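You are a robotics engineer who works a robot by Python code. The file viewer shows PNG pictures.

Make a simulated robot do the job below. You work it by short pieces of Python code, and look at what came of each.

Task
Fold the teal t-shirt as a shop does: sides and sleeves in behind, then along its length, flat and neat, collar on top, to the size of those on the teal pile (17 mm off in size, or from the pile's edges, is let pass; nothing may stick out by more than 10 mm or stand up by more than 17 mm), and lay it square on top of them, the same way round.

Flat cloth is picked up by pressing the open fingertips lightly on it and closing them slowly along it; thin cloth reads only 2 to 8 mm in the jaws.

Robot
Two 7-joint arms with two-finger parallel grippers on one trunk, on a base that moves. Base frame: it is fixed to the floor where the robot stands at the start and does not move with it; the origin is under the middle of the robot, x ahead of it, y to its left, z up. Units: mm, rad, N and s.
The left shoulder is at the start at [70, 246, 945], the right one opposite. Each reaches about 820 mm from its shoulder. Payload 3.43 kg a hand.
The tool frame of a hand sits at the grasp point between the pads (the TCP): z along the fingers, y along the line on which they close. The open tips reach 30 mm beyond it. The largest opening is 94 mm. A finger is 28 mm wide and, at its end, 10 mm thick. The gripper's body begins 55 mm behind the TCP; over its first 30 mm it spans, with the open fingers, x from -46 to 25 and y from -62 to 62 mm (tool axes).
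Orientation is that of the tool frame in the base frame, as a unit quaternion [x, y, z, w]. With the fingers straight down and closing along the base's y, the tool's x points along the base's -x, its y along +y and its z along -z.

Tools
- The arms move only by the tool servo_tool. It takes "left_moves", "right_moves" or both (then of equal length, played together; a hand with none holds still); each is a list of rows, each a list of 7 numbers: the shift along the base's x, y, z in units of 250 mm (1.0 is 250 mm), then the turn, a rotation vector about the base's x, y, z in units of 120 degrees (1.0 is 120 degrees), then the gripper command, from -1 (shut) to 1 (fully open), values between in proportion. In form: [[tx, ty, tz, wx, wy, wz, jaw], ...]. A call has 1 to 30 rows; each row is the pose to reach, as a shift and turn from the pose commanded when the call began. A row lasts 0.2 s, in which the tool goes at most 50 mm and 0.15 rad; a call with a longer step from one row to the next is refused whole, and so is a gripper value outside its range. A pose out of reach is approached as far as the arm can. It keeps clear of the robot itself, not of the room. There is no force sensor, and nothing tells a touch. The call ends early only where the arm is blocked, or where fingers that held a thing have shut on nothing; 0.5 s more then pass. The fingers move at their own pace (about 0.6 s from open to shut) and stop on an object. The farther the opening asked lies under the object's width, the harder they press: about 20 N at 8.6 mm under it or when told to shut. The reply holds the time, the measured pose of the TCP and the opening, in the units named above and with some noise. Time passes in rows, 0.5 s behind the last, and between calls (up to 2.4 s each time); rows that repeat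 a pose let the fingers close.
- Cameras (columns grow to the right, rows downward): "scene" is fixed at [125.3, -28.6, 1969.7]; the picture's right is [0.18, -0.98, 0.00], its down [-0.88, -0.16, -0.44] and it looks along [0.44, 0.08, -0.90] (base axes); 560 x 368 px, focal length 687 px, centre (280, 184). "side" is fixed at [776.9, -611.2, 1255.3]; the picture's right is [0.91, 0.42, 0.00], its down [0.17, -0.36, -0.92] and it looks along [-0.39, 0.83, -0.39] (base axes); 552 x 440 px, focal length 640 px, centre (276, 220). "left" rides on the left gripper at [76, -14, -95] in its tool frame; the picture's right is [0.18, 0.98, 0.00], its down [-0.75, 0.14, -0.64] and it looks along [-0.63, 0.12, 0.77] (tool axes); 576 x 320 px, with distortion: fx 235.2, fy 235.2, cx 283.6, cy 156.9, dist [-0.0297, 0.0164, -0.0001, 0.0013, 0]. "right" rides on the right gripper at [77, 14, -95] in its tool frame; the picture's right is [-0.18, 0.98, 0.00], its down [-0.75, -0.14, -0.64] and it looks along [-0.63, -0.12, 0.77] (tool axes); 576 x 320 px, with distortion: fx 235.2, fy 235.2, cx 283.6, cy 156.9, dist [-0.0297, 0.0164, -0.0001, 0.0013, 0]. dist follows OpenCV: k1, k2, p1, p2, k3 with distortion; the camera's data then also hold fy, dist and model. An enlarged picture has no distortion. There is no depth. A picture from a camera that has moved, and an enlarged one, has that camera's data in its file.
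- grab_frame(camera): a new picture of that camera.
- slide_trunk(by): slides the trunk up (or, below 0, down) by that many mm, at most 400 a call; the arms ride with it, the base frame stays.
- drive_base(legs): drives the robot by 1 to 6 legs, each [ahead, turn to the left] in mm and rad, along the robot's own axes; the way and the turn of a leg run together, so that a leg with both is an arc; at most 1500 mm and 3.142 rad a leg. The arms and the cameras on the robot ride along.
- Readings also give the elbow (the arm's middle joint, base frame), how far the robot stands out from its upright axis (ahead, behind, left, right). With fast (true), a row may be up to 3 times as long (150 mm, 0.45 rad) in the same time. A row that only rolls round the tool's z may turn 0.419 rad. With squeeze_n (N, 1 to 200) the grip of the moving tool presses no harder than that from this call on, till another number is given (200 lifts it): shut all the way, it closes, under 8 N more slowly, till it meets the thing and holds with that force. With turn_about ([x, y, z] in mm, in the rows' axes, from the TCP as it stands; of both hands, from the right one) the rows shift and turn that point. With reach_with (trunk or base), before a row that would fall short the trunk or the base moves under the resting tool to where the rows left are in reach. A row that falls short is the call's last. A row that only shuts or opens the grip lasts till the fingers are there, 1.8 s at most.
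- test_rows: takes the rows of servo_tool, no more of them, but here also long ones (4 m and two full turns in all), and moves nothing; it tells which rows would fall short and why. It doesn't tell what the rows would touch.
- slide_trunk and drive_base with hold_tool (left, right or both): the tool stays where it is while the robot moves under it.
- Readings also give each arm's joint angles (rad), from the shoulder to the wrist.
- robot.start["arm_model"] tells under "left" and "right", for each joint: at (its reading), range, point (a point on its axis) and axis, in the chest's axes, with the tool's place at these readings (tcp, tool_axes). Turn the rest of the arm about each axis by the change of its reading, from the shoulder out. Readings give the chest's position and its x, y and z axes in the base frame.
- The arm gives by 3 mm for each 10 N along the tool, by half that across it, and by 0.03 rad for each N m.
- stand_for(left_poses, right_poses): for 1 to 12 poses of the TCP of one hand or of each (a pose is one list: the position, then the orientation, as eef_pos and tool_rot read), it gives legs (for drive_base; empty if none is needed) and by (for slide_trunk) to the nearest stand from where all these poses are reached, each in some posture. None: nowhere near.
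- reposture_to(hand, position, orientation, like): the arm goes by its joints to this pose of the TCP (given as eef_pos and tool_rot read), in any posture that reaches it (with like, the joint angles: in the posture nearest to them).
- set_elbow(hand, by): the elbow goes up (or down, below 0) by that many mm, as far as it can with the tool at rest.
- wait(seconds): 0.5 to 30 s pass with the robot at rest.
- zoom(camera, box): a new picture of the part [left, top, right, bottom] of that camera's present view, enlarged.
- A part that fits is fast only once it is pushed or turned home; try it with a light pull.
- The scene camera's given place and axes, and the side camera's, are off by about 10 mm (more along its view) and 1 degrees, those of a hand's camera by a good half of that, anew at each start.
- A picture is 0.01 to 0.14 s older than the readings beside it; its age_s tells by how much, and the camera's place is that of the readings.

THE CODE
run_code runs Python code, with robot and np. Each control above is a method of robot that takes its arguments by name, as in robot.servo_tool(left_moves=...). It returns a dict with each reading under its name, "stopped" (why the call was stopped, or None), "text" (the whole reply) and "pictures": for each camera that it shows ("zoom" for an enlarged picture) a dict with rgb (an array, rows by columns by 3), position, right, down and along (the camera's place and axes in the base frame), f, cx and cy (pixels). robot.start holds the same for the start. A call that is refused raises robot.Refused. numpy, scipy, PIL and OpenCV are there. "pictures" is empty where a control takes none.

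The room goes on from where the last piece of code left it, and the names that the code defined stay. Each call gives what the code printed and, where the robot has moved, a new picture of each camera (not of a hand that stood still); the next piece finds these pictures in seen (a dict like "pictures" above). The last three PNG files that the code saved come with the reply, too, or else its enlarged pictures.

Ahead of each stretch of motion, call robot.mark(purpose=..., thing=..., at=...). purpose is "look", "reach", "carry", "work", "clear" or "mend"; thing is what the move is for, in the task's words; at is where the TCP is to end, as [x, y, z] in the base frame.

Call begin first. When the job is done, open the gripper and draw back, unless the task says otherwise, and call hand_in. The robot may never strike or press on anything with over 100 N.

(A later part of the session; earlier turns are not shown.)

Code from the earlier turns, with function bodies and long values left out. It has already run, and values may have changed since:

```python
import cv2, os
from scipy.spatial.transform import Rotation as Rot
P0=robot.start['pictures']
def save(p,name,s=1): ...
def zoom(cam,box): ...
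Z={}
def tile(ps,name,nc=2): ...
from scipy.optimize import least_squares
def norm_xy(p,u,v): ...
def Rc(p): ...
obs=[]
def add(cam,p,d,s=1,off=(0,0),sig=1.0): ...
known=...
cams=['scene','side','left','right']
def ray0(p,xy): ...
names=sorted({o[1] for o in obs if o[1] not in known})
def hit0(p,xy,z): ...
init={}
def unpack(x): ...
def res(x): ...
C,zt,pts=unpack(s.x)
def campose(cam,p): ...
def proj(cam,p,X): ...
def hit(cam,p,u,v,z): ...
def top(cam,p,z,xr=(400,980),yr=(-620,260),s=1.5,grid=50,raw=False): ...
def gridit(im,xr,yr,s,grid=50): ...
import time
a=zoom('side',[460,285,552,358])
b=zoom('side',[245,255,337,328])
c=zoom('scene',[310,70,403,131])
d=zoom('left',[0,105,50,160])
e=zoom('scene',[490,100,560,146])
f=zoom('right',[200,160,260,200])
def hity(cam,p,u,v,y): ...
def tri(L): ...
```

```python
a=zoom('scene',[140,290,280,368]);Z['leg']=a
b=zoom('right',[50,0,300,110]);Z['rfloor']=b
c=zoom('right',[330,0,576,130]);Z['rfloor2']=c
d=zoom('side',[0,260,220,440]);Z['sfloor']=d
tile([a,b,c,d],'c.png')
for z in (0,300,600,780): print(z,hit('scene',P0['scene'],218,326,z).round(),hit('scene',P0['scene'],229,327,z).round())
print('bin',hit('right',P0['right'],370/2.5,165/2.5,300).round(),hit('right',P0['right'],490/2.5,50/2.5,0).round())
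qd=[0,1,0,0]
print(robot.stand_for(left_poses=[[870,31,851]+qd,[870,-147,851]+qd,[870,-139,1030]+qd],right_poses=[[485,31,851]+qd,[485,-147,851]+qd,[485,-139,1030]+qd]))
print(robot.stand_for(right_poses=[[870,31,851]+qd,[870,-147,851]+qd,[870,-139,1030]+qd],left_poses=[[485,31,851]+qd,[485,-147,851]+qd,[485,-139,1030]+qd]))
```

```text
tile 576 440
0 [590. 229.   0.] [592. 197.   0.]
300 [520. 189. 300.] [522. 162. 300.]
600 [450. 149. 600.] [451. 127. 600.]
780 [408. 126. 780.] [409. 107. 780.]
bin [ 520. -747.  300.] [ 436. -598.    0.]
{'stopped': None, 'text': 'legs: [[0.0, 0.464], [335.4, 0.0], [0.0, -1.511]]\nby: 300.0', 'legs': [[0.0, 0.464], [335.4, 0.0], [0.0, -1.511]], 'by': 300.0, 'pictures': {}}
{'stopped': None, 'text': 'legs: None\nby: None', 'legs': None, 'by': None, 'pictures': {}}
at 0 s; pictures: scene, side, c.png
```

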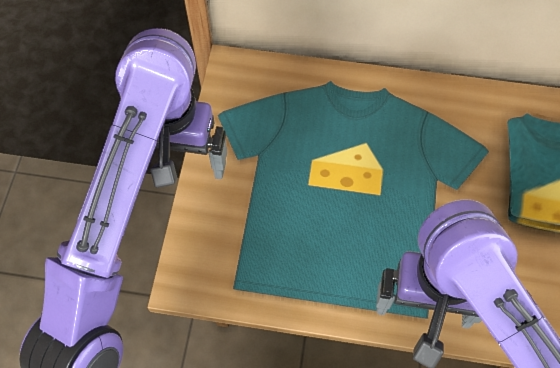

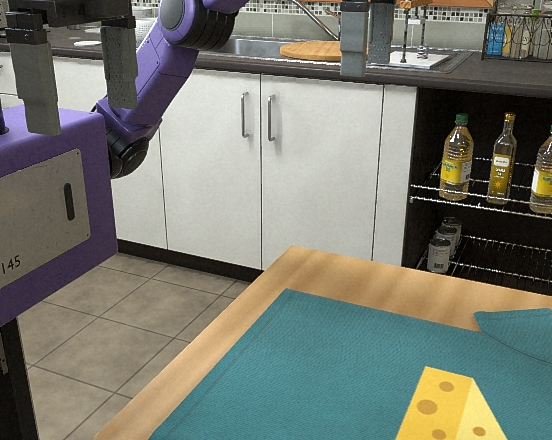

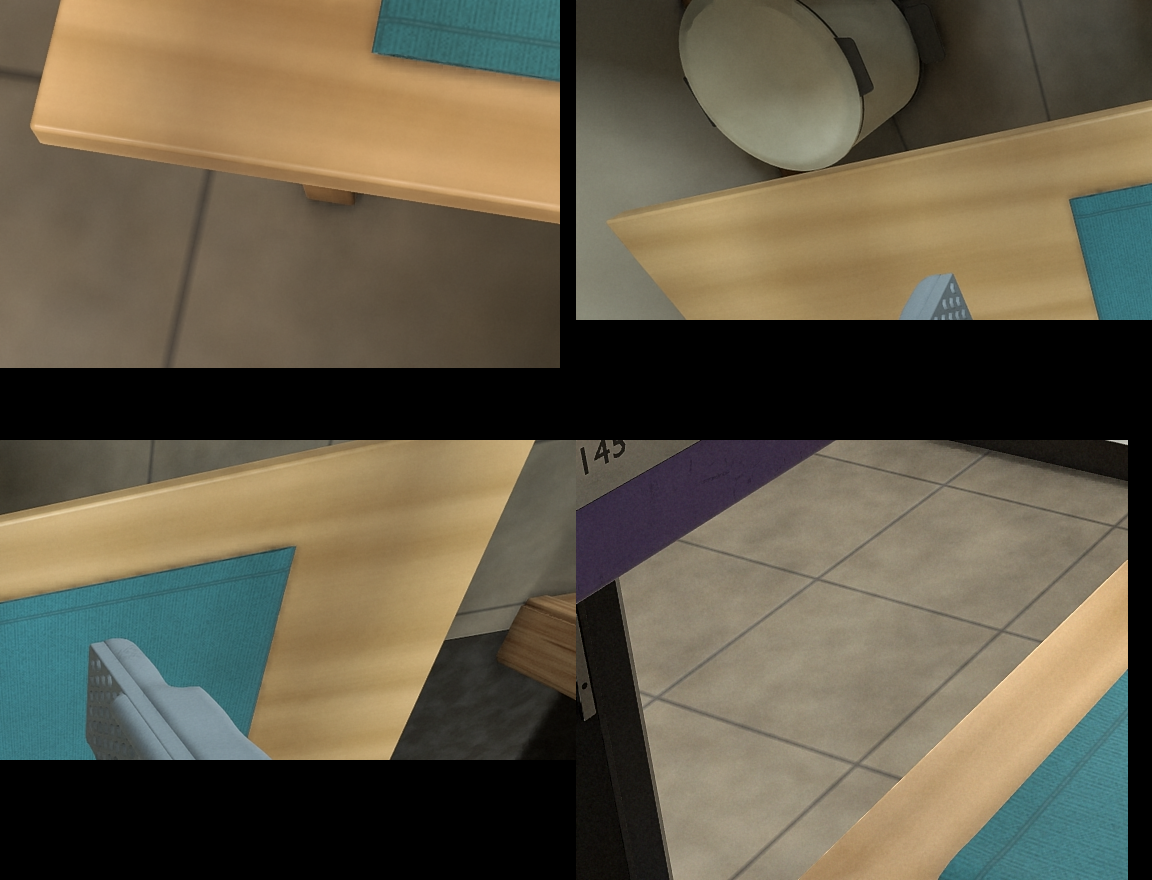

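```python
AM=robot.start['arm_model']
def fk(h,q,full=False):
    m=AM[h];R=np.eye(3);t=np.zeros(3);P=[];A=[]
    for i in range(7):
        a=np.array(m['axis'][i]);a/=np.linalg.norm(a);p=np.array(m['point'][i])
        P.append(R@p+t);A.append(R@a)
        th=q[i]-m['at'][i];K=np.array([[0,-a[2],a[1]],[a[2],0,-a[0]],[-a[1],a[0],0]])
        Ri=np.eye(3)+np.sin(th)*K+(1-np.cos(th))*K@K
        t=R@(p-Ri@p)+t;R=R@Ri
    X=R@np.array(m['tcp'])+t;Rt=R@np.array(m['tool_axes']).T
    return (X,Rt,np.array(P),np.array(A)) if full else (X,Rt)
def ik(h,X,Rt,q0,it=80):
    rg=np.array(AM[h]['range']);q=np.array(q0,float);mid=rg.mean(1);hw=(rg[:,1]-rg[:,0])/2
    for k in range(it):
        x,R,P,A=fk(h,q,True)
        e=np.r_[(X-x)/300,Rot.from_matrix(Rt@R.T).as_rotvec()]
        if np.linalg.norm(e)<2e-4 and k>15:break
        J=np.vstack([np.cross(A,x-P).T/300,A.T]);Ji=J.T@np.linalg.inv(J@J.T+1e-3*np.eye(6))
        g=-((q-mid)/hw)**7*0.15*(k<it-20)
        dq=Ji@e+(np.eye(7)-np.linalg.pinv(J)@J)@g
        dq*=min(1,0.3/max(1e-9,abs(dq).max()));q=np.clip(q+dq,rg[:,0]+.01,rg[:,1]-.01)
    x,R=fk(h,q);return q,np.linalg.norm(X-x),np.linalg.norm(Rot.from_matrix(Rt@R.T).as_rotvec())
RD=Rot.from_quat([0,1,0,0])
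def ori(yaw=0,rx=0,ry=0):
    # fingers down, turned by yaw about z, then leaned about base x and y (degrees)
    return Rot.from_euler('y',ry,degrees=True)*Rot.from_euler('x',rx,degrees=True)*Rot.from_euler('z',yaw,degrees=True)*RD
def tochest(st,X,R):
    Rb=Rot.from_euler('z',st[2]);return Rb.inv().apply(np.array(X,float)-[st[0],st[1],945+st[3]]),(Rb.inv()*R).as_matrix()
def chain(h,st,poses,q0=None,pr=True):
    q=np.array(AM[h]['at']) if q0 is None else q0;out=[]
    rg=np.array(AM[h]['range'])
    for X,R in poses:
        x,r=tochest(st,X,R);q,e,er=ik(h,x,r,q)
        el=Rot.from_euler('z',st[2]).apply(fk(h,q,True)[2][3])+[st[0],st[1],945+st[3]]
        mg=np.minimum(q-rg[:,0],rg[:,1]-q)
        out.append((q,e,er,el))
        if pr:print(h,np.round(X),'err %.1f %.3f'%(e,er),'q',q.round(2),'margin %.2f j%d'%(mg.min(),mg.argmin()+1),'elb',el.round())
    return out
for st in [(260,0,0,150),(260,0,0,300)]:
    print(st)
    chain('right',st,[([870,31,851],ori()),([870,-139,1030],ori()),([870,-147,851],ori()),([870,20,1030],ori())])
    chain('left',st,[([485,31,851],ori()),([485,-139,1030],ori()),([485,-147,851],ori()),([485,20,1030],ori())])
for nm,kw in [('Rfar',dict(right_poses=[[870,31,851]+qd,[870,-147,851]+qd,[870,-139,1030]+qd])),('Lnear',dict(left_poses=[[485,31,851]+qd,[485,-147,851]+qd,[485,-139,1030]+qd]))]:
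    print(nm,robot.stand_for(**kw)['text'])
```

```text
(260, 0, 0, 150)
right [870  31 851] err 0.0 0.000 q [ 1.57 -0.13  1.32  0.66 -0.86 -1.7   1.29] margin 0.27 j2 elb [ 613. -181. 1087.]
right [ 870 -139 1030] err 0.0 0.000 q [ 1.94  0.38  1.32  1.09 -0.56 -2.    1.34] margin 0.78 j2 elb [ 593. -327. 1189.]
right [ 870 -147  851] err 0.0 0.000 q [ 1.66  0.43  1.26  1.18 -0.91 -1.61  1.2 ] margin 0.83 j2 elb [ 605. -341. 1110.]
right [ 870   20 1030] err 0.0 0.000 q [ 1.88 -0.15  1.32  0.58 -0.47 -2.06  1.4 ] margin 0.25 j2 elb [ 601. -176. 1175.]
left [485  31 851] err 0.0 0.000 q [ 2.83 -0.26  0.91  2.45 -0.21 -0.36  1.3 ] margin 0.06 j4 elb [ 431.  150. 1350.]
left [ 485 -139 1030] err 0.0 0.000 q [ 2.63 -0.15  1.36  1.81 -0.15 -1.34  1.96] margin 0.25 j2 elb [ 473.  175. 1338.]
left [ 485 -147  851] err 0.0 0.000 q [ 2.21 -0.37  1.18  1.84 -0.75 -1.03  2.16] margin 0.03 j2 elb [ 545.  116. 1242.]
left [ 485   20 1030] err 0.0 0.000 q [ 2.47  0.44  1.42  2.34 -0.35 -1.48  2.12] margin 0.18 j4 elb [ 505.  344. 1306.]
(260, 0, 0, 300)
right [870  31 851] err 27.9 0.033 q [ 1.21 -0.39  1.48  0.04 -1.22 -1.48  0.92] margin 0.01 j2 elb [ 568. -109. 1151.]
right [ 870 -139 1030] err 175.7 1.598 q [ 1.61 -0.39  1.64  0.04 -1.02 -1.81 -0.59] margin 0.01 j4 elb [ 586. -108. 1258.]
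right [ 870 -147  851] err 935.3 1.991 q [ 2.96 -0.39  2.03  0.04 -0.78 -2.2  -2.99] margin 0.01 j1 elb [ 364. -111. 1501.]
right [ 870   20 1030] err 749.2 1.493 q [ 2.96 -0.39  2.5   0.04 -0.62 -2.46 -2.99] margin 0.01 j1 elb [ 354. -119. 1506.]
left [485  31 851] err 10.1 0.044 q [ 2.13 -0.39  0.63  2.21  1.14  0.4  -0.64] margin 0.01 j2 elb [ 564.  120. 1363.]
left [ 485 -139 1030] err 0.0 0.000 q [ 2.18 -0.28  1.26  1.89  1.76  1.15 -1.54] margin 0.12 j2 elb [ 556.  140. 1393.]
left [ 485 -147  851] err 0.0 0.000 q [ 1.49 -0.34  1.02  1.64  1.09  1.25 -1.44] margin 0.06 j2 elb [ 592.  125. 1207.]
left [ 485   20 1030] err 0.0 0.000 q [ 1.94  0.33  1.27  2.43  1.27  1.42 -1.52] margin 0.08 j4 elb [ 597.  314. 1339.]
Rfar legs: [[375.0, 0.0]]
by: 100.0
Lnear legs: [[75.0, 0.0], [0.0, -0.262]]
by: 100.0
at 0 s; pictures: scene, side
```

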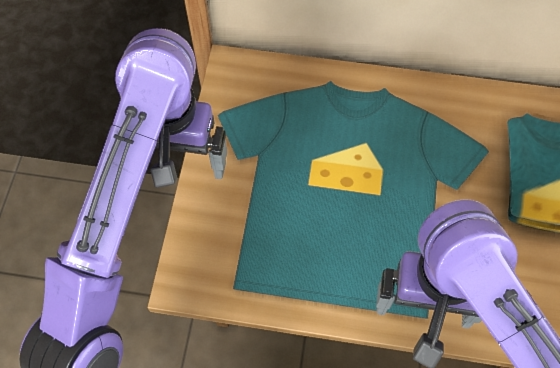

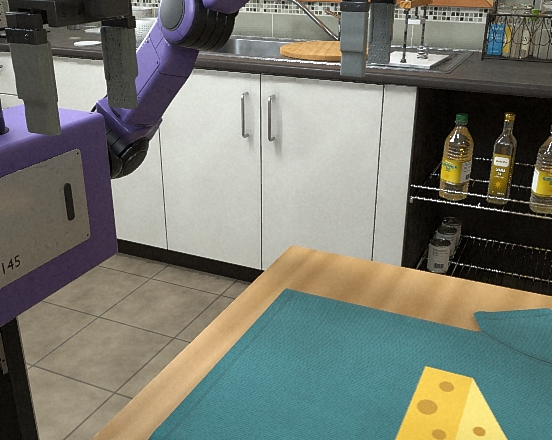

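```python
import itertools
# analytic-ish IK by arm angle: sample q3, solve shoulder; wrist by small Newton
def rotm(a,th):
    K=np.array([[0,-a[2],a[1]],[a[2],0,-a[0]],[-a[1],a[0],0]]);th=np.asarray(th)[...,None,None]
    return np.eye(3)+np.sin(th)*K+(1-np.cos(th))*(K@K)
def pk1(a,u,v):
    up=u-(u@a)[...,None]*a;vp=v-(v@a)[...,None]*a
    return np.arctan2(np.cross(up,vp)@a,(up*vp).sum(-1))
def pk2(a1,a2,u,v,sg):
    c=a1@a2;al=(c*(u@a2)-v@a1)/(c*c-1);be=(c*(v@a1)-u@a2)/(c*c-1);cr=np.cross(a1,a2)
    g2=((u*u).sum(-1)-al**2-be**2-2*al*be*c)/(cr@cr);g=sg*np.sqrt(np.where(g2>=0,g2,np.nan))
    z=al[...,None]*a1+be[...,None]*a2+g[...,None]*cr
    return pk1(a1,z,v),pk1(a2,u,z)
G={}
for h in AM:
    m=AM[h];A=np.array(m['axis']);A/=np.linalg.norm(A,axis=1)[:,None];P=np.array(m['point']);at=np.array(m['at'])
    q4=np.linspace(0.04,2.51,300);W4=(rotm(A[3],q4-at[3])@(P[5]-P[3]))+P[3]-P[1]
    G[h]=dict(A=A,P=P,at=at,q4=q4,d=np.linalg.norm(W4,axis=1),rg=np.array(m['range']),T=np.array(m['tool_axes']).T)
wrap=lambda a:(a+np.pi)%(2*np.pi)-np.pi
def ikall(h,X,Rt,wsg=None,n=37):
    g=G[h];A,P,at=g['A'],g['P'],g['at'];W=X-190*Rt[:,2];v=W-P[1];d=np.linalg.norm(v)
    i0=g['d'].argmax()
    if d>g['d'][i0] or d<g['d'][-1]:return None
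    q4=np.interp(d,g['d'][i0:][::-1],g['q4'][i0:][::-1]);R4=rotm(A[3],q4-at[3])
    w=R4@(P[5]-P[3])+P[3]-P[1];w*=d/np.linalg.norm(w)
    q3=np.linspace(-0.5,2.5,n);R3=rotm(A[2],q3-at[2]);u=R3@w;V=np.tile(v,(n,1));out=[]
    for s1 in(1,-1):
        t1,t2=pk2(A[0],A[1],u,V,s1);R123=rotm(A[0],t1)@rotm(A[1],t2)@R3;R14=R123@R4
        Rw=R14.transpose(0,2,1)@Rt@g['T'].T
        el=R123@(P[3]-P[1])+P[1]
        for s2 in(1,-1):
            t5,t6=pk2(A[4],A[5],np.tile(A[6],(n,1)),Rw@A[6],s2)
            R7=(rotm(A[4],t5)@rotm(A[5],t6)).transpose(0,2,1)@Rw;e=np.cross(A[6],[1,0,0]);t7=pk1(A[6],np.tile(e,(n,1)),R7@e)
            q=wrap(np.stack([t1+at[0],t2+at[1],q3,np.full(n,q4),t5+at[4],t6+at[5],t7+at[6]],1))
            out.append(np.c_[q,el])
    o=np.vstack(out);o=o[np.isfinite(o).all(1)];o=o[o[:,5]<0]
    mg=np.minimum(o[:,:7]-g['rg'][:,0],g['rg'][:,1]-o[:,:7]);mg[:,5]=np.minimum(mg[:,5],-o[:,5]-0.15);mg[:,3]=np.minimum(mg[:,3],q4-0.3)
    o=np.c_[o,mg.min(1)];o=o[o[:,-1]>0]
    return (o,W) if len(o) else None
def boxd(p):
    lo=np.array([-130,-177,-175]);hi=np.array([135,177,70]);return np.linalg.norm(np.maximum(0,np.maximum(lo-p,p-hi)),axis=-1)
def evalpair(st,pl,pr):
    S=[];mg=9;cl=999
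    for h,(X,R) in(('left',pl),('right',pr)):
        x,r=tochest(st,X,R);s=ikall(h,x,r)
        if s is None:return -1,-1
        o,W=s;ew=o[:,9]+945+st[3];o=o[ew>930]
        if not len(o):return -1,-1
        b=o[o[:,-1].argmax()];mg=min(mg,b[-1]);el=b[7:10];t=np.linspace(0,1,6)[:,None]
        hand=np.vstack([x-55*r[:,2]+t*(W-x+55*r[:,2]),x+r@[76,0,-95]]);rad=np.r_[[62]*6,30]
        cl=min(cl,(boxd(hand)-rad).min())
        S.append((np.vstack([hand,el+t*(W-el),G[h]['P'][1]+t*(el-G[h]['P'][1])]),np.r_[rad,[42]*6,[52]*6]))
    D=np.linalg.norm(S[0][0][:,None]-S[1][0][None],axis=-1)-S[0][1][:,None]-S[1][1][None]
    D[:7,:7]+=30
    return mg,min(cl,D.min())
def legclear(st):
    c=999
    for L in([590,197],[590,229],[590,-560],[436,-598],[400,-610],[500,-610]):
        p=Rot.from_euler('z',-st[2]).apply([L[0]-st[0],L[1]-st[1],0])[:2];c=min(c,np.linalg.norm(np.maximum(0,abs(p)-[280,270])))
    return c
def evalst(st,seq):
    m,c=9,999
    for pl,pr in seq:
        a,b=evalpair(st,pl,pr);m=min(m,a);c=min(c,b)
        if m<0:break
    return m,c
def sideseq(ya,yb):
    f=lambda y,z,rx=0:(([868,y,z],ori(0,rx)),([487,y,z],ori(0,rx)))
    return [f(ya,851),f(yb,851),f(ya,1020),f(yb,1020),f(-147,851)]
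t0=time.time()
for ya,yb in[(31,-147),(-90,-268)]:
    R_=[]
    for st in itertools.product((200,230,260,290),(-100,-50,0,50,100,150,200),(0,-.2,-.4,-.6,-.8,-1.0),(100,170,240)):
        if legclear(st)<20:continue
        m,c=evalst(st,sideseq(ya,yb))
        if m>0:R_.append((min(m,c/150),m,c,legclear(st),st))
    R_.sort(reverse=True);print(ya,yb,time.time()-t0)
    for r in R_[:10]:print(np.round(r[:4],2),r[4])
```

```text
31 -147 10.238566637039185
[ 0.36  0.36 75.   31.31] (230, 200, -1.0, 170)
[ 0.35  0.35 75.   31.31] (230, 200, -1.0, 240)
[ 0.35  0.35 75.   31.31] (230, 200, -1.0, 100)
[ 0.31  0.43 46.47 20.99] (230, 150, -0.8, 170)
[ 0.31  0.42 46.47 20.99] (230, 150, -0.8, 240)
[ 0.31  0.35 46.47 20.99] (230, 150, -0.8, 100)
[ 0.28  0.28 91.21 56.55] (200, 200, -1.0, 170)
[ 0.28  0.28 91.21 56.55] (200, 200, -1.0, 240)
[ 0.26  0.26 67.37 42.51] (200, 150, -0.8, 170)
[ 0.22  0.24 32.93 58.32] (230, 150, -1.0, 170)
-90 -268 19.73698878288269
[ 0.48  0.48 76.47 60.09] (260, 100, -1.0, 170)
[ 0.48  0.48 76.47 60.09] (260, 100, -1.0, 240)
[ 0.48  0.48 76.47 60.09] (260, 100, -1.0, 100)
[ 0.41  0.41 92.67 85.34] (230, 100, -1.0, 170)
[ 0.4   0.45 60.26 34.85] (290, 100, -1.0, 170)
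[ 0.4   0.43 60.26 34.85] (290, 100, -1.0, 240)
[ 0.4   0.42 60.26 34.85] (290, 100, -1.0, 100)
[ 0.37  0.37 92.67 85.34] (230, 100, -1.0, 240)
[ 0.35  0.35 61.53 90.66] (230, 50, -0.8, 170)
[ 0.29  0.29 92.67 85.34] (230, 100, -1.0, 100)
at 0 s; pictures: none, as the robot has not moved
```

```python
def lenseq(yc,tilt=28,ln=6):
    f=lambda x,y,z,t:(([x,y+73,z],ori(-90,-ln,-t)),([x,y-73,z],ori(90,ln,-t)))
    return [f(680,yc,853,0),f(760,yc,1090,15),f(895,-435,1080,tilt),f(655,-435,880,45)]
print(ori(0,-10,0).apply([0,0,1]),ori(0,0,-30).apply([0,0,1]),ori(-90).apply([1,0,0]))
for yc in(-58,-180):
    R_=[]
    for st in itertools.product((170,200,230,260,290),(-300,-250,-200,-150,-100,-50,0,50,100),(0.15,0,-.15,-.3,-.45,-.6,-.75),(170,)):
        if legclear(st)<20:continue
        m,c=evalst(st,lenseq(yc))
        if m>0:R_.append((min(m,c/100),m,c,legclear(st),st))
    R_.sort(reverse=True);print(yc)
    for r in R_[:12]:print(np.round(r[:4],2),r[4])
print('frame foot',hit('left',P0['left'],1080/2.5,283/2.5,0).round(),hit('right',P0['right'],1390/2.5,160/2.5,0).round())
print(tri([('left',P0['left'],1080/2.5,283/2.5),('right',P0['right'],1390/2.5,160/2.5)]),tri([('left',P0['left'],1045/2.5,330/2.5),('right',P0['right'],1353/2.5,228/2.5)]))
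a=zoom('left',[380,60,576,320]);b=zoom('scene',[100,0,300,130]);tile([a,b],'c.png')
```

```text
[ 0.         -0.17364818 -0.98480775] [ 0.5        0.        -0.8660254] [-2.22044605e-16  1.00000000e+00  0.00000000e+00]
-58
[  0.21   0.21  63.5  108.86] (230, -150, -0.3, 170)
[  0.14   0.14  63.5  107.95] (260, -150, -0.3, 170)
[ 0.13  0.13 63.5  92.75] (230, -200, -0.15, 170)
[ 0.12  0.12 63.5  58.5 ] (260, -200, -0.3, 170)
[ 0.08  0.08 63.5  43.31] (230, -250, -0.15, 170)
[7.0000e-02 7.0000e-02 6.3500e+01 1.0239e+02] (290, -100, -0.3, 170)
[3.0000e-02 3.0000e-02 6.3500e+01 1.1484e+02] (290, -150, -0.3, 170)
[3.000e-02 3.000e-02 6.350e+01 6.708e+01] (290, -200, -0.3, 170)
[3.000e-02 3.000e-02 6.350e+01 9.723e+01] (260, -200, -0.15, 170)
[3.00e-02 3.00e-02 6.35e+01 2.80e+01] (200, -300, 0, 170)
[3.000e-02 3.000e-02 6.331e+01 9.279e+01] (260, -150, -0.45, 170)
[2.000e-02 2.000e-02 6.350e+01 6.016e+01] (230, -200, -0.3, 170)
-180
[  0.31   0.31  63.5  108.86] (230, -150, -0.3, 170)
[ 0.25  0.25 63.5  60.16] (230, -200, -0.3, 170)
[ 0.22  0.22 63.5  82.9 ] (290, -50, -0.45, 170)
[  0.21   0.21  63.5  107.95] (260, -150, -0.3, 170)
[  0.21   0.21  63.5  102.39] (290, -100, -0.3, 170)
[ 0.2   0.2  63.5  39.19] (200, -250, -0.15, 170)
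[ 0.15  0.15 63.5  58.5 ] (260, -200, -0.3, 170)
[  0.14   0.14  63.5  127.92] (290, -100, -0.45, 170)
[ 0.13  0.13 63.5  92.79] (260, -150, -0.45, 170)
[ 0.13  0.13 63.5  92.75] (230, -200, -0.15, 170)
[  0.12   0.12  63.5  114.84] (290, -150, -0.3, 170)
[ 0.09  0.09 63.5  43.31] (230, -250, -0.15, 170)
frame foot [ 973. 1162.    0.] [ 977. 1157.    0.]
(array([ 980.2, 1170.2,  -11.2]), [2.5, 2.5]) (array([1090.8, 1110.9,   49.5]), [4.8, 4.8])
tile 576 368
at 0 s; pictures: c.png
```

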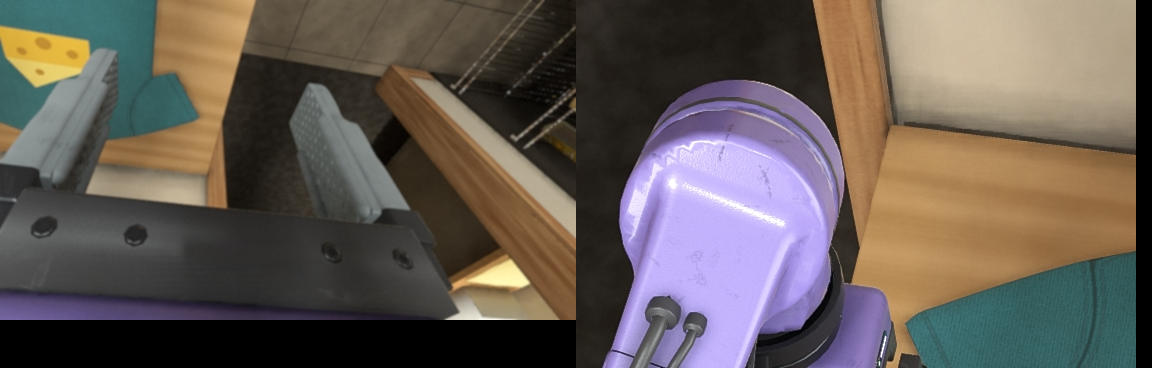

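```python
from scipy.optimize import minimize
def roll(p0,legs,n=20):
    p=np.array(p0,float);out=[p.copy()]
    for L,a in legs:
        for k in range(n):
            d=L/n*np.sinc(a/n/2/np.pi);th=p[2]+a/n/2;p=p+[d*np.cos(th),d*np.sin(th),a/n];out.append(p.copy())
    return np.array(out)
OBS=np.array([[590,197],[590,229],[590,-560],[436,-598],[400,-610],[500,-610],[330,-680]]+[[590,y] for y in range(-550,200,50)],float)
def sweepclear(tr,hd=(275,275)):
    d=OBS[None]-tr[:,None,:2];c,s=np.cos(tr[:,2])[:,None],np.sin(tr[:,2])[:,None]
    a=abs(c*d[...,0]+s*d[...,1])-hd[0];b=abs(-s*d[...,0]+c*d[...,1])-hd[1]
    return (np.hypot(np.maximum(a,0),np.maximum(b,0))+np.minimum(np.maximum(a,b),0)).min(1)
def plan(p0,p1,clear=20,n=3,seed=0):
    rng=np.random.default_rng(seed);best=None
    for k in range(25):
        x=np.c_[rng.uniform(-.5,2,n),rng.uniform(-1,1,n)].ravel()
        lg=lambda x:x.reshape(-1,2)*[100,1]
        f=lambda x:np.sqrt((lg(x)[:,0]/200)**2+lg(x)[:,1]**2+1e-4).sum()
        s=minimize(f,x,method='SLSQP',constraints=[dict(type='eq',fun=lambda x:(roll(p0,lg(x),6)[-1]-p1)/[100,100,1]),dict(type='ineq',fun=lambda x:(sweepclear(roll(p0,lg(x),6))-clear)/100)])
        if s.success and(best is None or s.fun<best.fun):best=s
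    L=best.x.reshape(-1,2)*[100,1];return L,best.fun,sweepclear(roll(p0,L)).min()
ST1=(235,95,-0.95,170)
def sideseq2():
    f=lambda y,z:(([868,y,z],ori()),([486,y,z],ori()))
    return [f(-147,851),f(-95,1020),f(-250,855),f(-90,851),f(-245,1005)]
for st in[ST1,(245,95,-.95,170),(245,80,-.9,170),(235,80,-.9,170),(250,100,-1,170)]:
    print(st,[np.round(evalpair(st,*p),2).tolist() for p in sideseq2()],legclear(st))
for n in(2,3):print(plan([0,0,0],np.array([245,95,-.95]),n=n))
```

```text
(235, 95, -0.95, 170) [[0.59, 133.64], [0.48, 91.34], [0.61, 215.29], [0.47, 87.28], [0.63, 209.66]] 78.09417932554373
(245, 95, -0.95, 170) [[0.6, 127.82], [0.51, 85.53], [0.67, 211.61], [0.49, 81.46], [0.69, 207.54]] 69.96002427765
(245, 80, -0.9, 170) [[0.55, 115.38], [0.52, 74.65], [0.62, 196.06], [0.5, 70.73], [0.62, 192.15]] 72.9761501091495
(235, 80, -0.9, 170) [[0.59, 121.6], [0.5, 80.86], [0.6, 202.28], [0.48, 76.95], [0.62, 198.36]] 80.80941920542438
(250, 100, -1, 170) [[0.59, 129.29], [0.48, 85.54], [0.74, 215.96], [0.46, 81.33], [0.74, 211.76]] 68.5094585038944
Traceback (most recent call last):
  File "code13", line 29, in <module>
    for n in(2,3):print(plan([0,0,0],np.array([245,95,-.95]),n=n))
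                        ~~~~^^^^^^^^^^^^^^^^^^^^^^^^^^^^^^^^^^^^^
  File "code13", line 22, in plan
    L=best.x.reshape(-1,2)*[100,1];return L,best.fun,sweepclear(roll(p0,L)).min()
      ^^^^^^
AttributeError: 'NoneType' object has no attribute 'x'
at 0 s; pictures: none, as the robot has not moved
```

```python
for tgt in([245,95,-.95],[245,80,-.9]):
    L,c,cl=plan([0,0,0],np.array(tgt),n=3,clear=25);print(L.round(3).tolist(),c,cl);print(roll([0,0,0],L,2).round(2))
```

```text
Traceback (most recent call last):
  File "code14", line 3, in <module>
    L,c,cl=plan([0,0,0],np.array(tgt),n=3,clear=25);print(L.round(3).tolist(),c,cl);print(roll([0,0,0],L,2).round(2))
           ~~~~^^^^^^^^^^^^^^^^^^^^^^^^^^^^^^^^^^^^
  File "code13", line 22, in plan
    L=best.x.reshape(-1,2)*[100,1];return L,best.fun,sweepclear(roll(p0,L)).min()
      ^^^^^^
AttributeError: 'NoneType' object has no attribute 'x'
at 0 s; pictures: none, as the robot has not moved
```

```python
for st in[(225,85,-.92,170),(220,80,-.9,170),(215,70,-.9,170)]:
    print(st,[np.round(evalpair(st,*p),2).tolist() for p in sideseq2()],legclear(st),sweepclear(np.array([st[:3]]),(270,250)))
tgt=np.array([225-60*np.cos(-.92),85-60*np.sin(-.92),-.92]);print(tgt)
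for n in (2,3):
    L,c,cl=plan([0,0,0],tgt,n=n,clear=5);print(L.round(3).tolist(),c,cl);print(roll([0,0,0],L,2).round(2))
```

```text
(225, 85, -0.92, 170) [[0.58, 131.66], [0.46, 90.29], [0.55, 203.37], [0.45, 86.31], [0.57, 196.71]] 88.24644885734142 [18.75049488]
(220, 80, -0.9, 170) [[0.58, 130.92], [0.46, 90.19], [0.5, 193.35], [0.45, 86.27], [0.52, 184.76]] 92.55932284983658 [21.18265751]
(215, 70, -0.9, 170) [[0.54, 126.2], [0.42, 85.46], [0.54, 198.28], [0.41, 81.55], [0.56, 182.45]] 102.69205708068068 [17.93815976]
[188.6507906 132.7360972  -0.92     ]
[[272.924, 1.101], [-38.778, -2.021]] 3.7838510144731954 -7.39816775557108
[[ 0.0000e+00  0.0000e+00  0.0000e+00]
 [ 1.2967e+02  3.6620e+01  5.5000e-01]
 [ 2.2103e+02  1.3568e+02  1.1000e+00]
 [ 2.0565e+02  1.2525e+02  9.0000e-02]
 [ 1.8865e+02  1.3274e+02 -9.2000e-01]]
[[127.005, 0.633], [162.139, -0.444], [-87.37, -1.109]] 3.012679375592562 3.994119751325684
[[ 0.0000e+00  0.0000e+00  0.0000e+00]
 [ 6.2450e+01  9.9600e+00  3.2000e-01]
 [ 1.1870e+02  3.8860e+01  6.3000e-01]
 [ 1.8884e+02  7.9180e+01  4.1000e-01]
 [ 2.6613e+02  1.0308e+02  1.9000e-01]
 [ 2.2317e+02  1.0688e+02 -3.7000e-01]
 [ 1.8865e+02  1.3274e+02 -9.2000e-01]]
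at 0 s; pictures: none, as the robot has not moved
```

```python
def show(r):
    print('t',r.get('time'),'stopped',r.get('stopped'))
    for h in('left','right'):print(h,r[h+'_eef_pos'],r[h+'_tool_rot'],'w',r[h+'_gripper_width'],'elb',r[h+'_elbow'],'q',np.round(r[h+'_joint angles'],2).tolist())
    print('base',r['robot x, y, heading'],'chest',r['chest position'],np.round(r['chest axes'][0],3),'out',r['stands out'])
legs=[[50,0.395],[186,0]];print(roll([0,0,0],legs)[-1])
robot.mark(purpose='reach',thing='teal t-shirt',at=[868,-147,851])
r=robot.slide_trunk(by=170);show(r)
r=robot.drive_base(legs=legs);show(r);last=r
```

```text
[220.38725829  81.32159345   0.395     ]
t 2.7 stopped None
left [541.2, 171.8, 1318.5] [0.001, 1.0, 0.001, 0.001] w 93.8 elb [259.0, 232.0, 1335.0] q [2.52, -0.01, 0.42, 0.52, 0.92, -2.74, 1.42]
right [389.4, -169.4, 1315.8] [-0.001, 1.0, 0.001, 0.0] w 93.8 elb [177.0, -379.0, 1351.0] q [2.77, 0.56, 1.13, 1.43, 0.44, -2.61, 1.91]
base [4.4, -0.6, 0.004] chest [0.4, -0.1, 1114.7] [ 1.  0. -0.] out [590.0, 270.0, 310.0, 460.0]
t 5.8 stopped None
left [655.4, 451.3, 1317.6] [-0.197, 0.98, 0.001, 0.0] w 93.8 elb [371.0, 396.0, 1335.0] q [2.52, -0.01, 0.42, 0.52, 0.93, -2.75, 1.43]
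right [647.6, 77.7, 1315.2] [-0.199, 0.98, 0.001, -0.001] w 93.8 elb [530.0, -198.0, 1351.0] q [2.77, 0.56, 1.13, 1.43, 0.44, -2.61, 1.91]
base [219.1, 81.7, 0.398] chest [222.8, 82.9, 1114.7] [ 0.922  0.387 -0.002] out [600.0, 270.0, 310.0, 460.0]
at 6 s; pictures: scene, right, left, side
```

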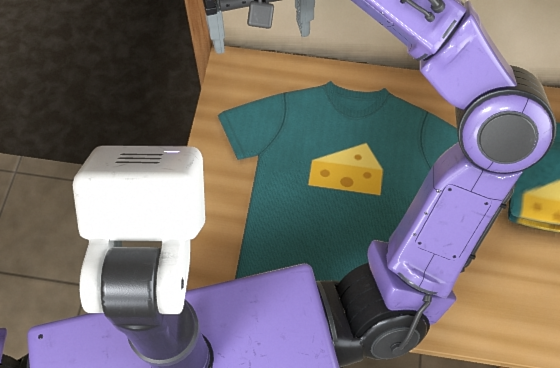

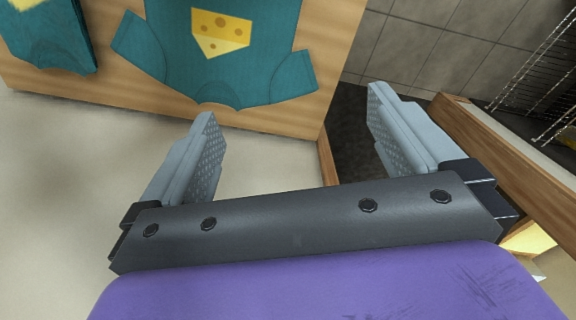

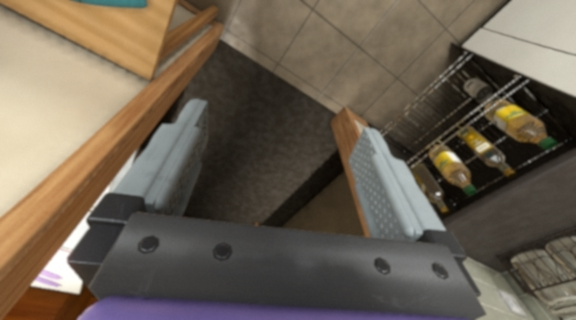

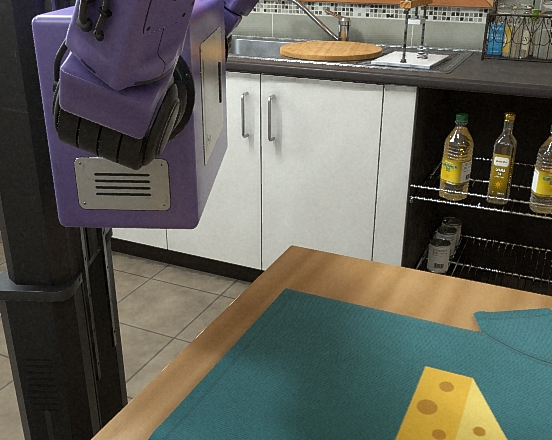

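```python
S1=dict(seen)
Z['p_r1']=zoom('right',[0,0,150,90]);Z['u']=zoom('left',[130,0,290,90]);Z['sh_r1']=zoom('right',[100,0,330,125]);Z['u2']=zoom('left',[260,0,576,100])
tile([Z['p_r1'],Z['u'],Z['sh_r1'],Z['u2']],'c.png')
save(top('right',Z['p_r1'],855,xr=(620,920),yr=(-560,-310),s=3,grid=20),'t.png')
save(top('right',Z['sh_r1'],823,xr=(620,960),yr=(-340,240),s=2,grid=50),'t2.png')
```

```text
tile 576 320
at 6 s; pictures: c.png, t.png, t2.png
```

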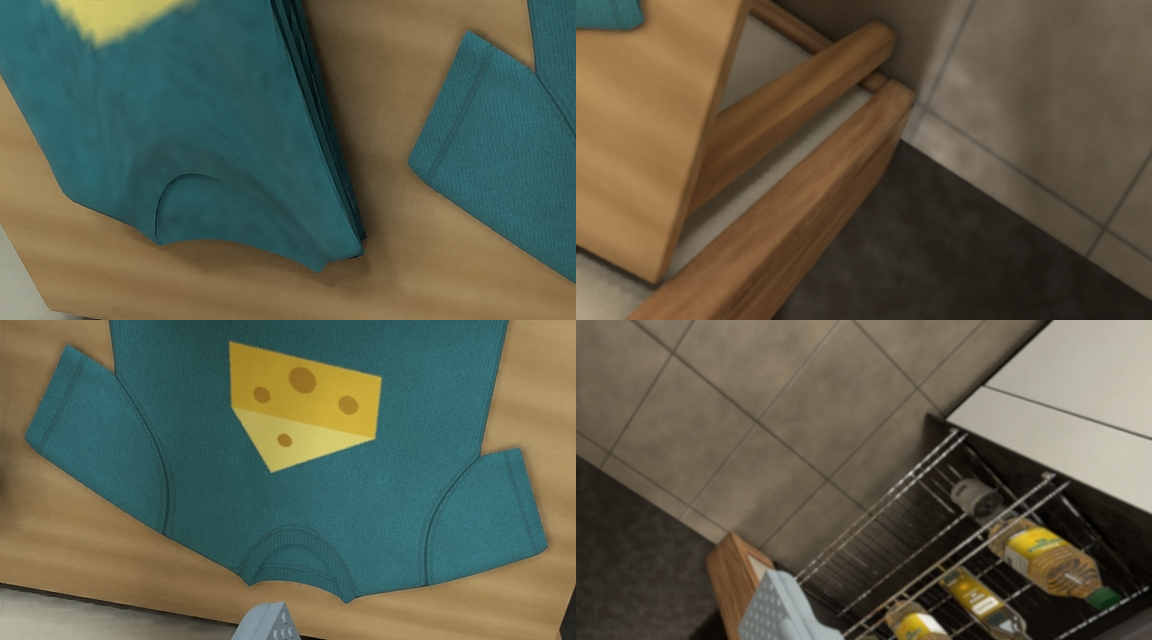

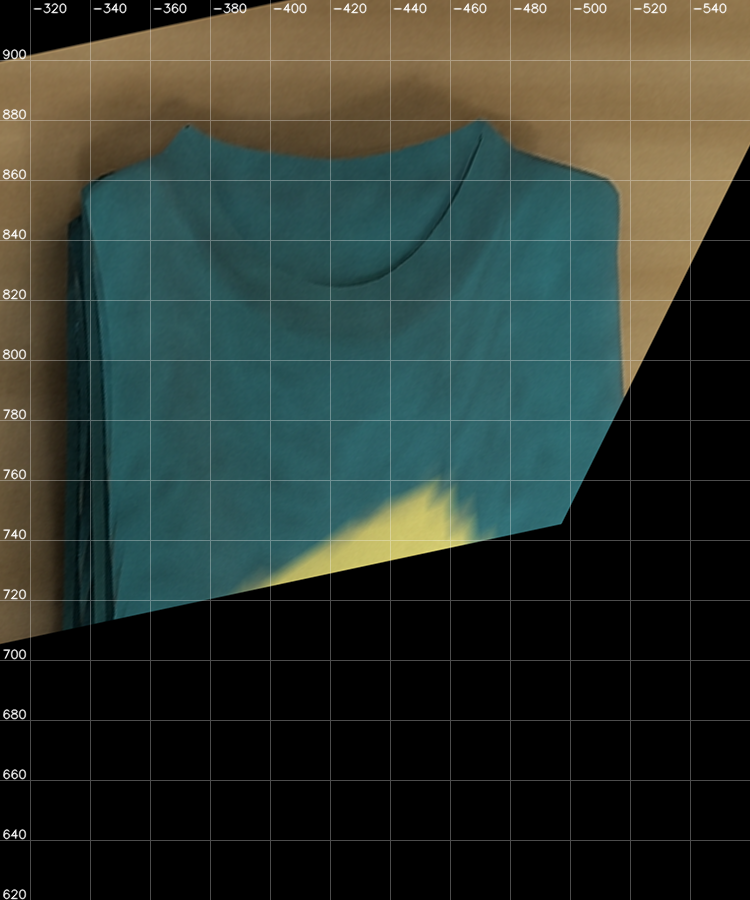

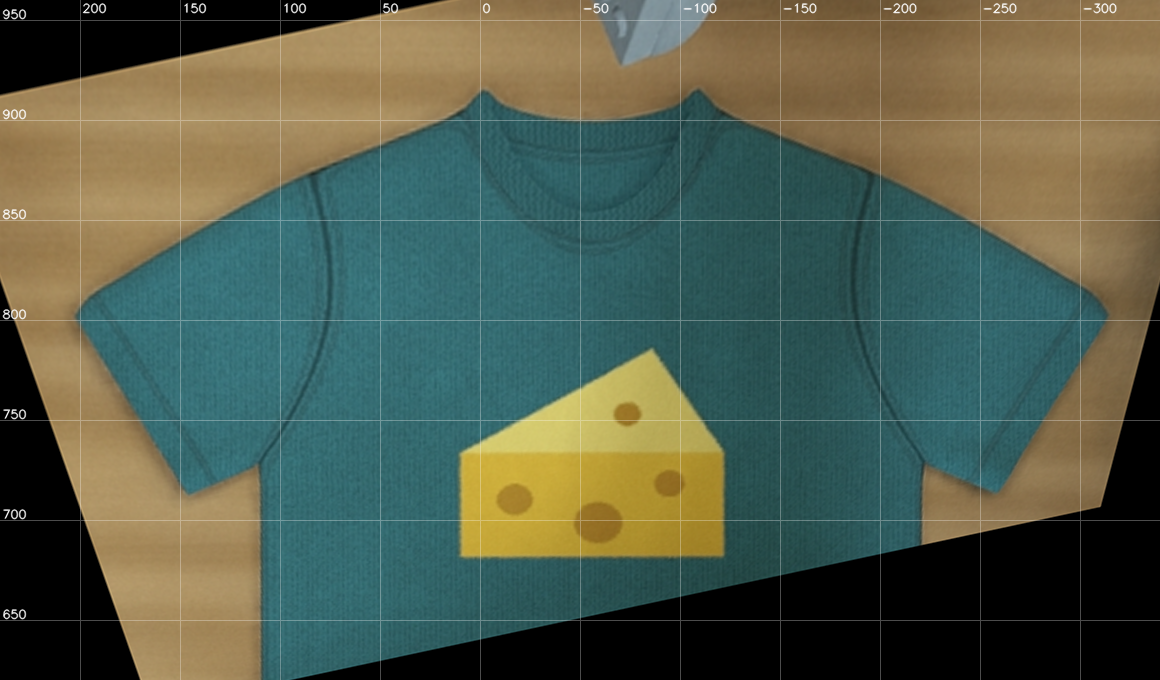

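```python
r=robot.drive_base(legs=[[0,-1.31]]);show(r);last=r
```

```text
t 9.6 stopped None
left [690.0, -237.7, 1318.7] [0.439, 0.898, 0.0, 0.001] w 93.8 elb [563.0, 20.0, 1335.0] q [2.52, -0.01, 0.42, 0.52, 0.92, -2.74, 1.42]
right [326.8, -328.3, 1315.8] [0.438, 0.899, 0.0, 0.0] w 93.8 elb [31.0, -290.0, 1351.0] q [2.77, 0.56, 1.13, 1.44, 0.44, -2.61, 1.91]
base [222.5, 84.4, -0.908] chest [220.8, 82.2, 1114.7] [ 0.616 -0.788 -0.   ] out [590.0, 270.0, 310.0, 460.0]
at 10 s; pictures: scene, right, left, side
```

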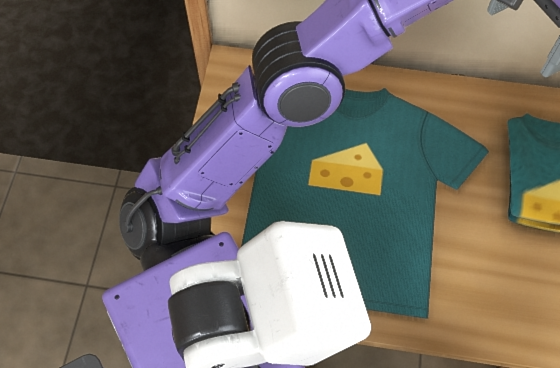

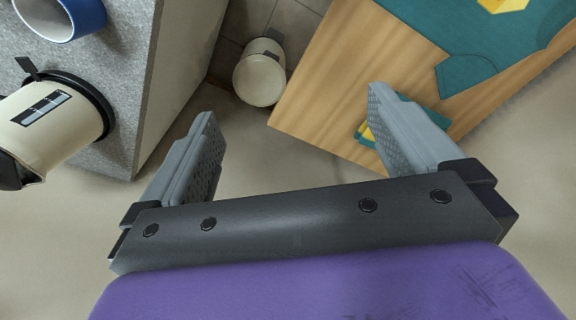

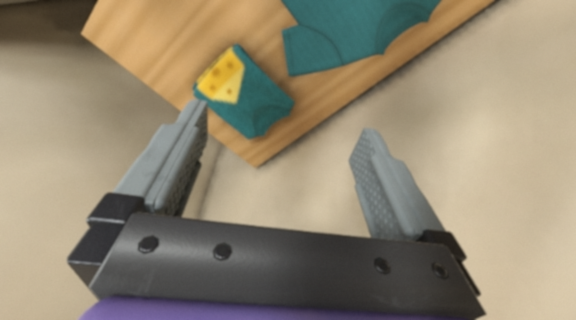

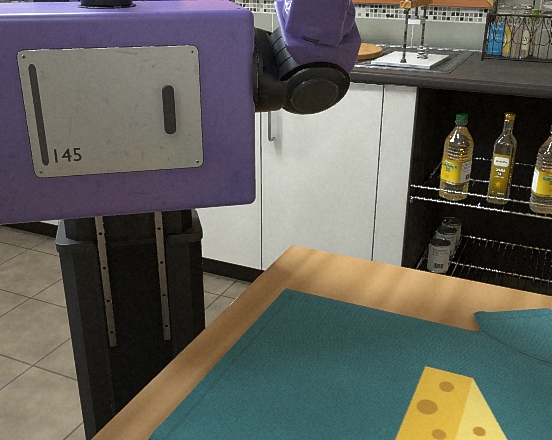

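```python
S2=dict(seen)
Z['p_l2']=zoom('left',[170,35,320,145]);Z['sh_l2']=zoom('left',[270,0,450,100]);Z['sh_r2']=zoom('right',[370,0,576,115]);Z['ct']=zoom('right',[0,0,320,200])
tile([Z['p_l2'],Z['sh_l2'],Z['sh_r2'],Z['ct']],'c.png')
save(top('left',Z['p_l2'],853,xr=(620,920),yr=(-560,-310),s=3,grid=20),'t.png')
p=S2['right']
print('counter foot',hit('right',p,208,78,0).round(),hit('right',p,228,2,0).round())
for z in(850,900,950):print('counter top',z,hit('right',p,133,180,z).round(),hit('right',p,158,2,z).round(),'kettle',hit('right',p,95,105,z).round(),'mug',hit('right',p,80,20,z).round())
print('bin',hit('right',p,262,45,0).round(),hit('right',p,275,35,0).round(),'wall foot',hit('right',p,222,86,0).round())
```

```text
tile 576 320
counter foot [ 127. -958.    0.] [ 107. -525.    0.]
counter top 850 [   91. -1006.   850.] [  89. -430.  850.] kettle [ -26. -748.  850.] mug [ -53. -539.  850.]
counter top 900 [ 109. -940.  900.] [ 107. -415.  900.] kettle [   2. -704.  900.] mug [ -23. -515.  900.]
counter top 950 [ 126. -874.  950.] [ 125. -400.  950.] kettle [  30. -661.  950.] mug [   7. -490.  950.]
bin [ 345. -634.    0.] [ 388. -554.    0.] wall foot [ 220. -969.    0.]
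at 10 s; pictures: c.png, t.png
```

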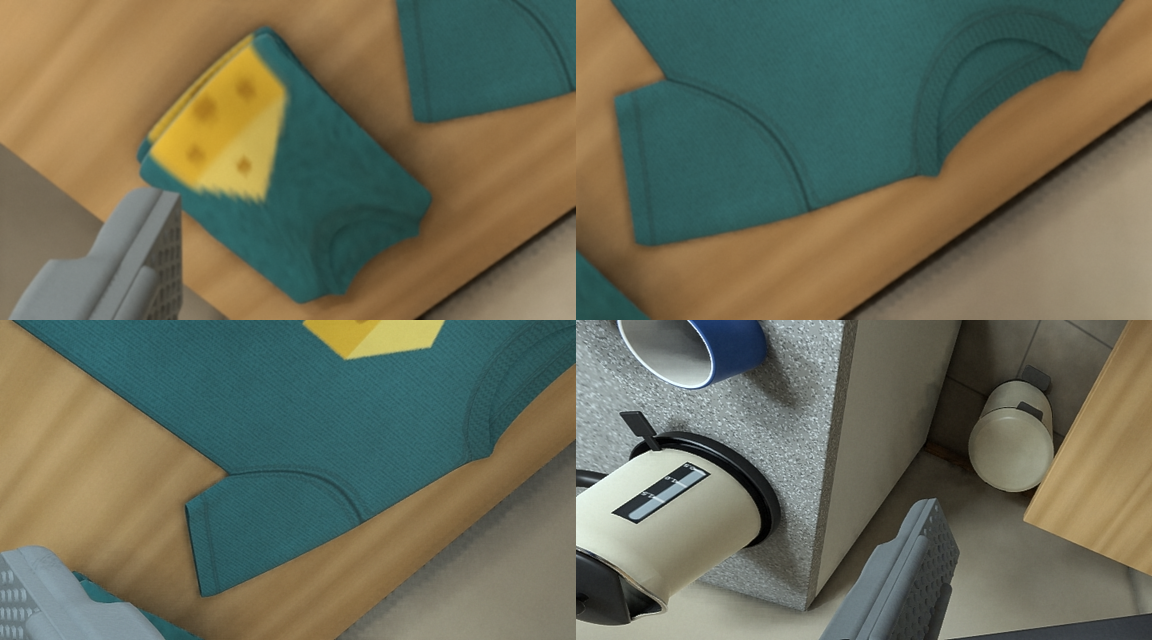

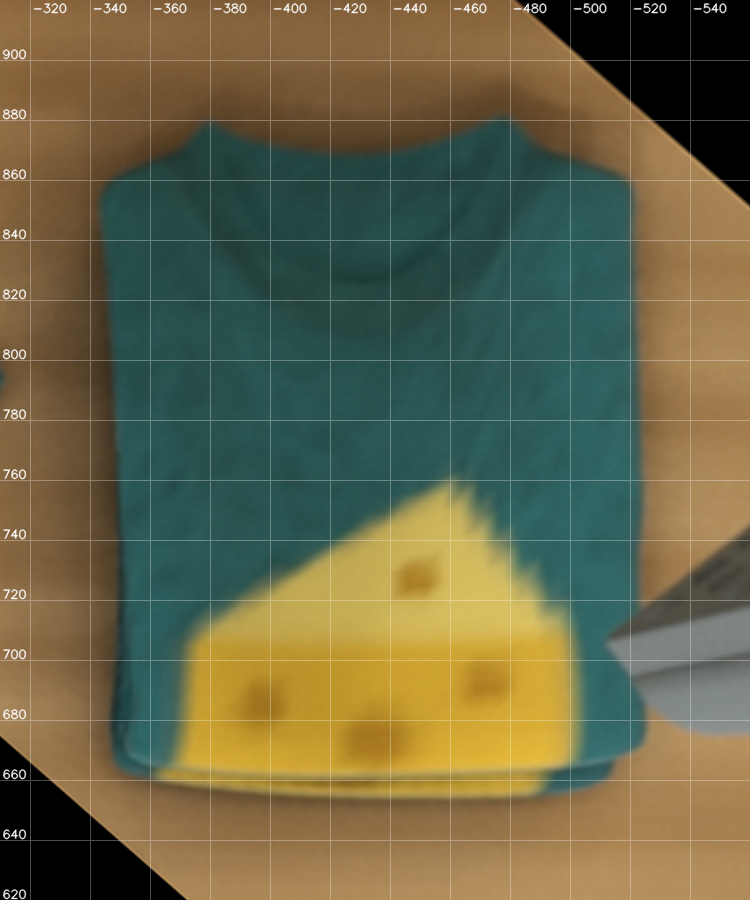

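```python
a=zoom('right',[420,55,470,105]);b=zoom('scene',[370,285,440,331]);c=zoom('side',[465,300,525,345]);d=zoom('right',[525,10,576,60])
tile([a,b,c,d],'c.png')
```

```text
tile 576 440
at 10 s; pictures: c.png
```

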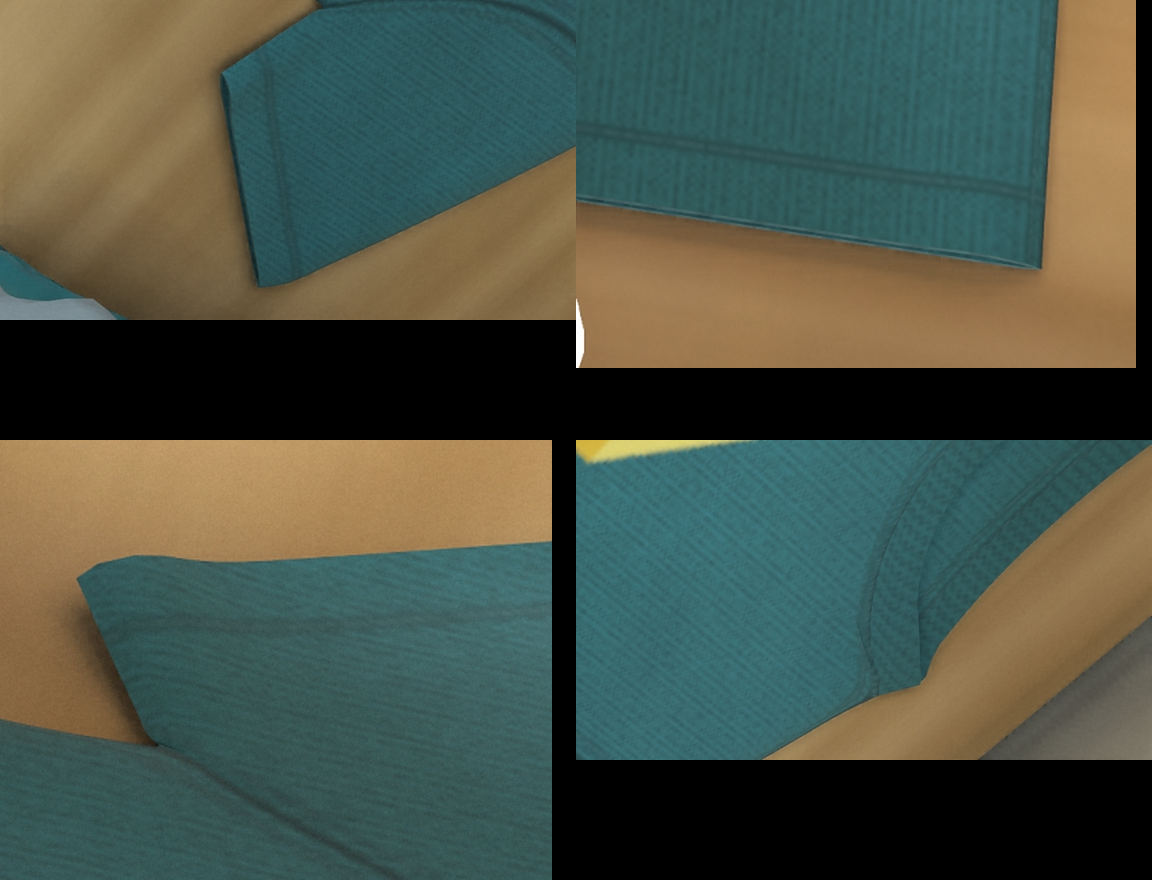

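```python
add('right',Z['sh_r1'],dict(cBR=(229,341),cBL=(381,377),cAp=(271,473),cRT=(231,406),cLT=(376,438),hB=(302,380),hL=(348,405),hR=(262,395),hT=(284,440),slRT=(24,440),slRB=(67,345),apR=(115,373),slLT=(549,548),slLB=(520,447),apL=(480,455),nR=(249,585),nL=(347,603)),off=(0,320),sig=1.2)
add('left',Z['sh_l2'],dict(slRB=(615,96),slRT=(637,246),apR=(664,79),nR=(936,177),nL=(1080,70)),off=(576,0),sig=1.5)
add('right',Z['sh_r2'],dict(slRB=(185,504),slRT=(202,596),apR=(228,474),cAp=(433,349),cRT=(347,359),nR=(491,456)),off=(0,320),sig=1.2)
add('scene',P0['scene'],dict(nL=(827,202),nR=(962,220)),s=2.5,sig=0.7)
add('right',S2['right'],dict(tFR=(266,124)),sig=1)
add('left',S2['left'],dict(tFR=(81,34)),sig=1)
def runBA():
    global names,C,zt,pts,init
    names=sorted({o[1] for o in obs if o[1] not in known});init={}
    for o in obs:
        if o[1] in names and o[1] not in init: init[o[1]]=hit0(o[4],o[2],823)[:2]
    x0=np.r_[np.zeros(24),823,np.concatenate([init[n] for n in names])]
    s=least_squares(res,x0,x_scale='jac',loss='soft_l1');C,zt,pts=unpack(s.x)
    print('z',zt,'rms',np.sqrt(np.mean(s.fun**2)),'sd z',np.sqrt(np.linalg.inv(s.jac.T@s.jac)[24,24]))
    for c in cams: print(c,C[c][:3].round(1),C[c][3:].round(4))
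    print({n:pts[n][:2].round(1).tolist() for n in names})
    for o,r in zip(obs,s.fun.reshape(-1,2)):
        if abs(r).max()>2: print(o[0],o[1],r.round(1))
runBA()
p=P0['scene'];o,R=campose('scene',p)
for W,sil in(([540.3,171.9,1339.3],[(160,28),(116,75),(195,60),(130,40),(185,38)]),([388.8,-169.2,1336.3],[(465,200),(418,240),(517,255),(435,212),(500,215)])):
    print(proj('scene',p,W).round())
    for u,v in sil:
        d=R@np.r_[norm_xy(p,u,v),1];d/=np.linalg.norm(d);w=np.array(W)-o;print('  ',(d*(w@d)-w).round())
```

```text
z 822.423442434004 rms 0.5647285061231088 sd z 1.390435637603414
scene [ 1.4 -2.9 10.6] [-0.0113  0.0076  0.018 ]
side [ 4.4 -0.5 -1.3] [ 0.0033 -0.     -0.0013]
left [-0.9 -4.1 -1.9] [ 0.0107  0.0071 -0.0023]
right [-3.2  1.9 -6.5] [ 0.0045 -0.0022  0.0012]
{'apL': [725.9, 108.5], 'apR': [726.6, -226.0], 'cAp': [785.2, -89.1], 'cBL': [680.0, 7.3], 'cBR': [680.4, -125.2], 'cLT': [732.0, 7.9], 'cRT': [733.0, -124.8], 'hB': [697.3, -62.0], 'hL': [708.8, -19.7], 'hR': [717.1, -97.5], 'hT': [751.8, -76.5], 'hemL': [463.7, 105.1], 'hemR': [465.3, -224.9], 'nL': [913.6, -4.1], 'nR': [913.6, -112.4], 'slLB': [711.0, 144.9], 'slLT': [800.9, 200.7], 'slRB': [713.1, -262.4], 'slRT': [803.1, -318.1], 'tBL': [964.8, 245.7], 'tFL': [409.5, 243.9], 'tFR': [412.1, -609.8]}
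side slLB [-0.1  2.6]
left slRB [-0.9  2.7]
[158.  73.]
   [38.  2. 29.]
   [-15.  42.   7.]
   [ 20. -37.   4.]
   [19. 31. 26.]
   [ 36. -24.  19.]
[466. 249.]
   [43.  8. 19.]
   [ 4. 46. -5.]
   [ -3. -45.  12.]
   [31. 34.  8.]
   [ 31. -25.  22.]
at 10 s; pictures: none, as the robot has not moved
```

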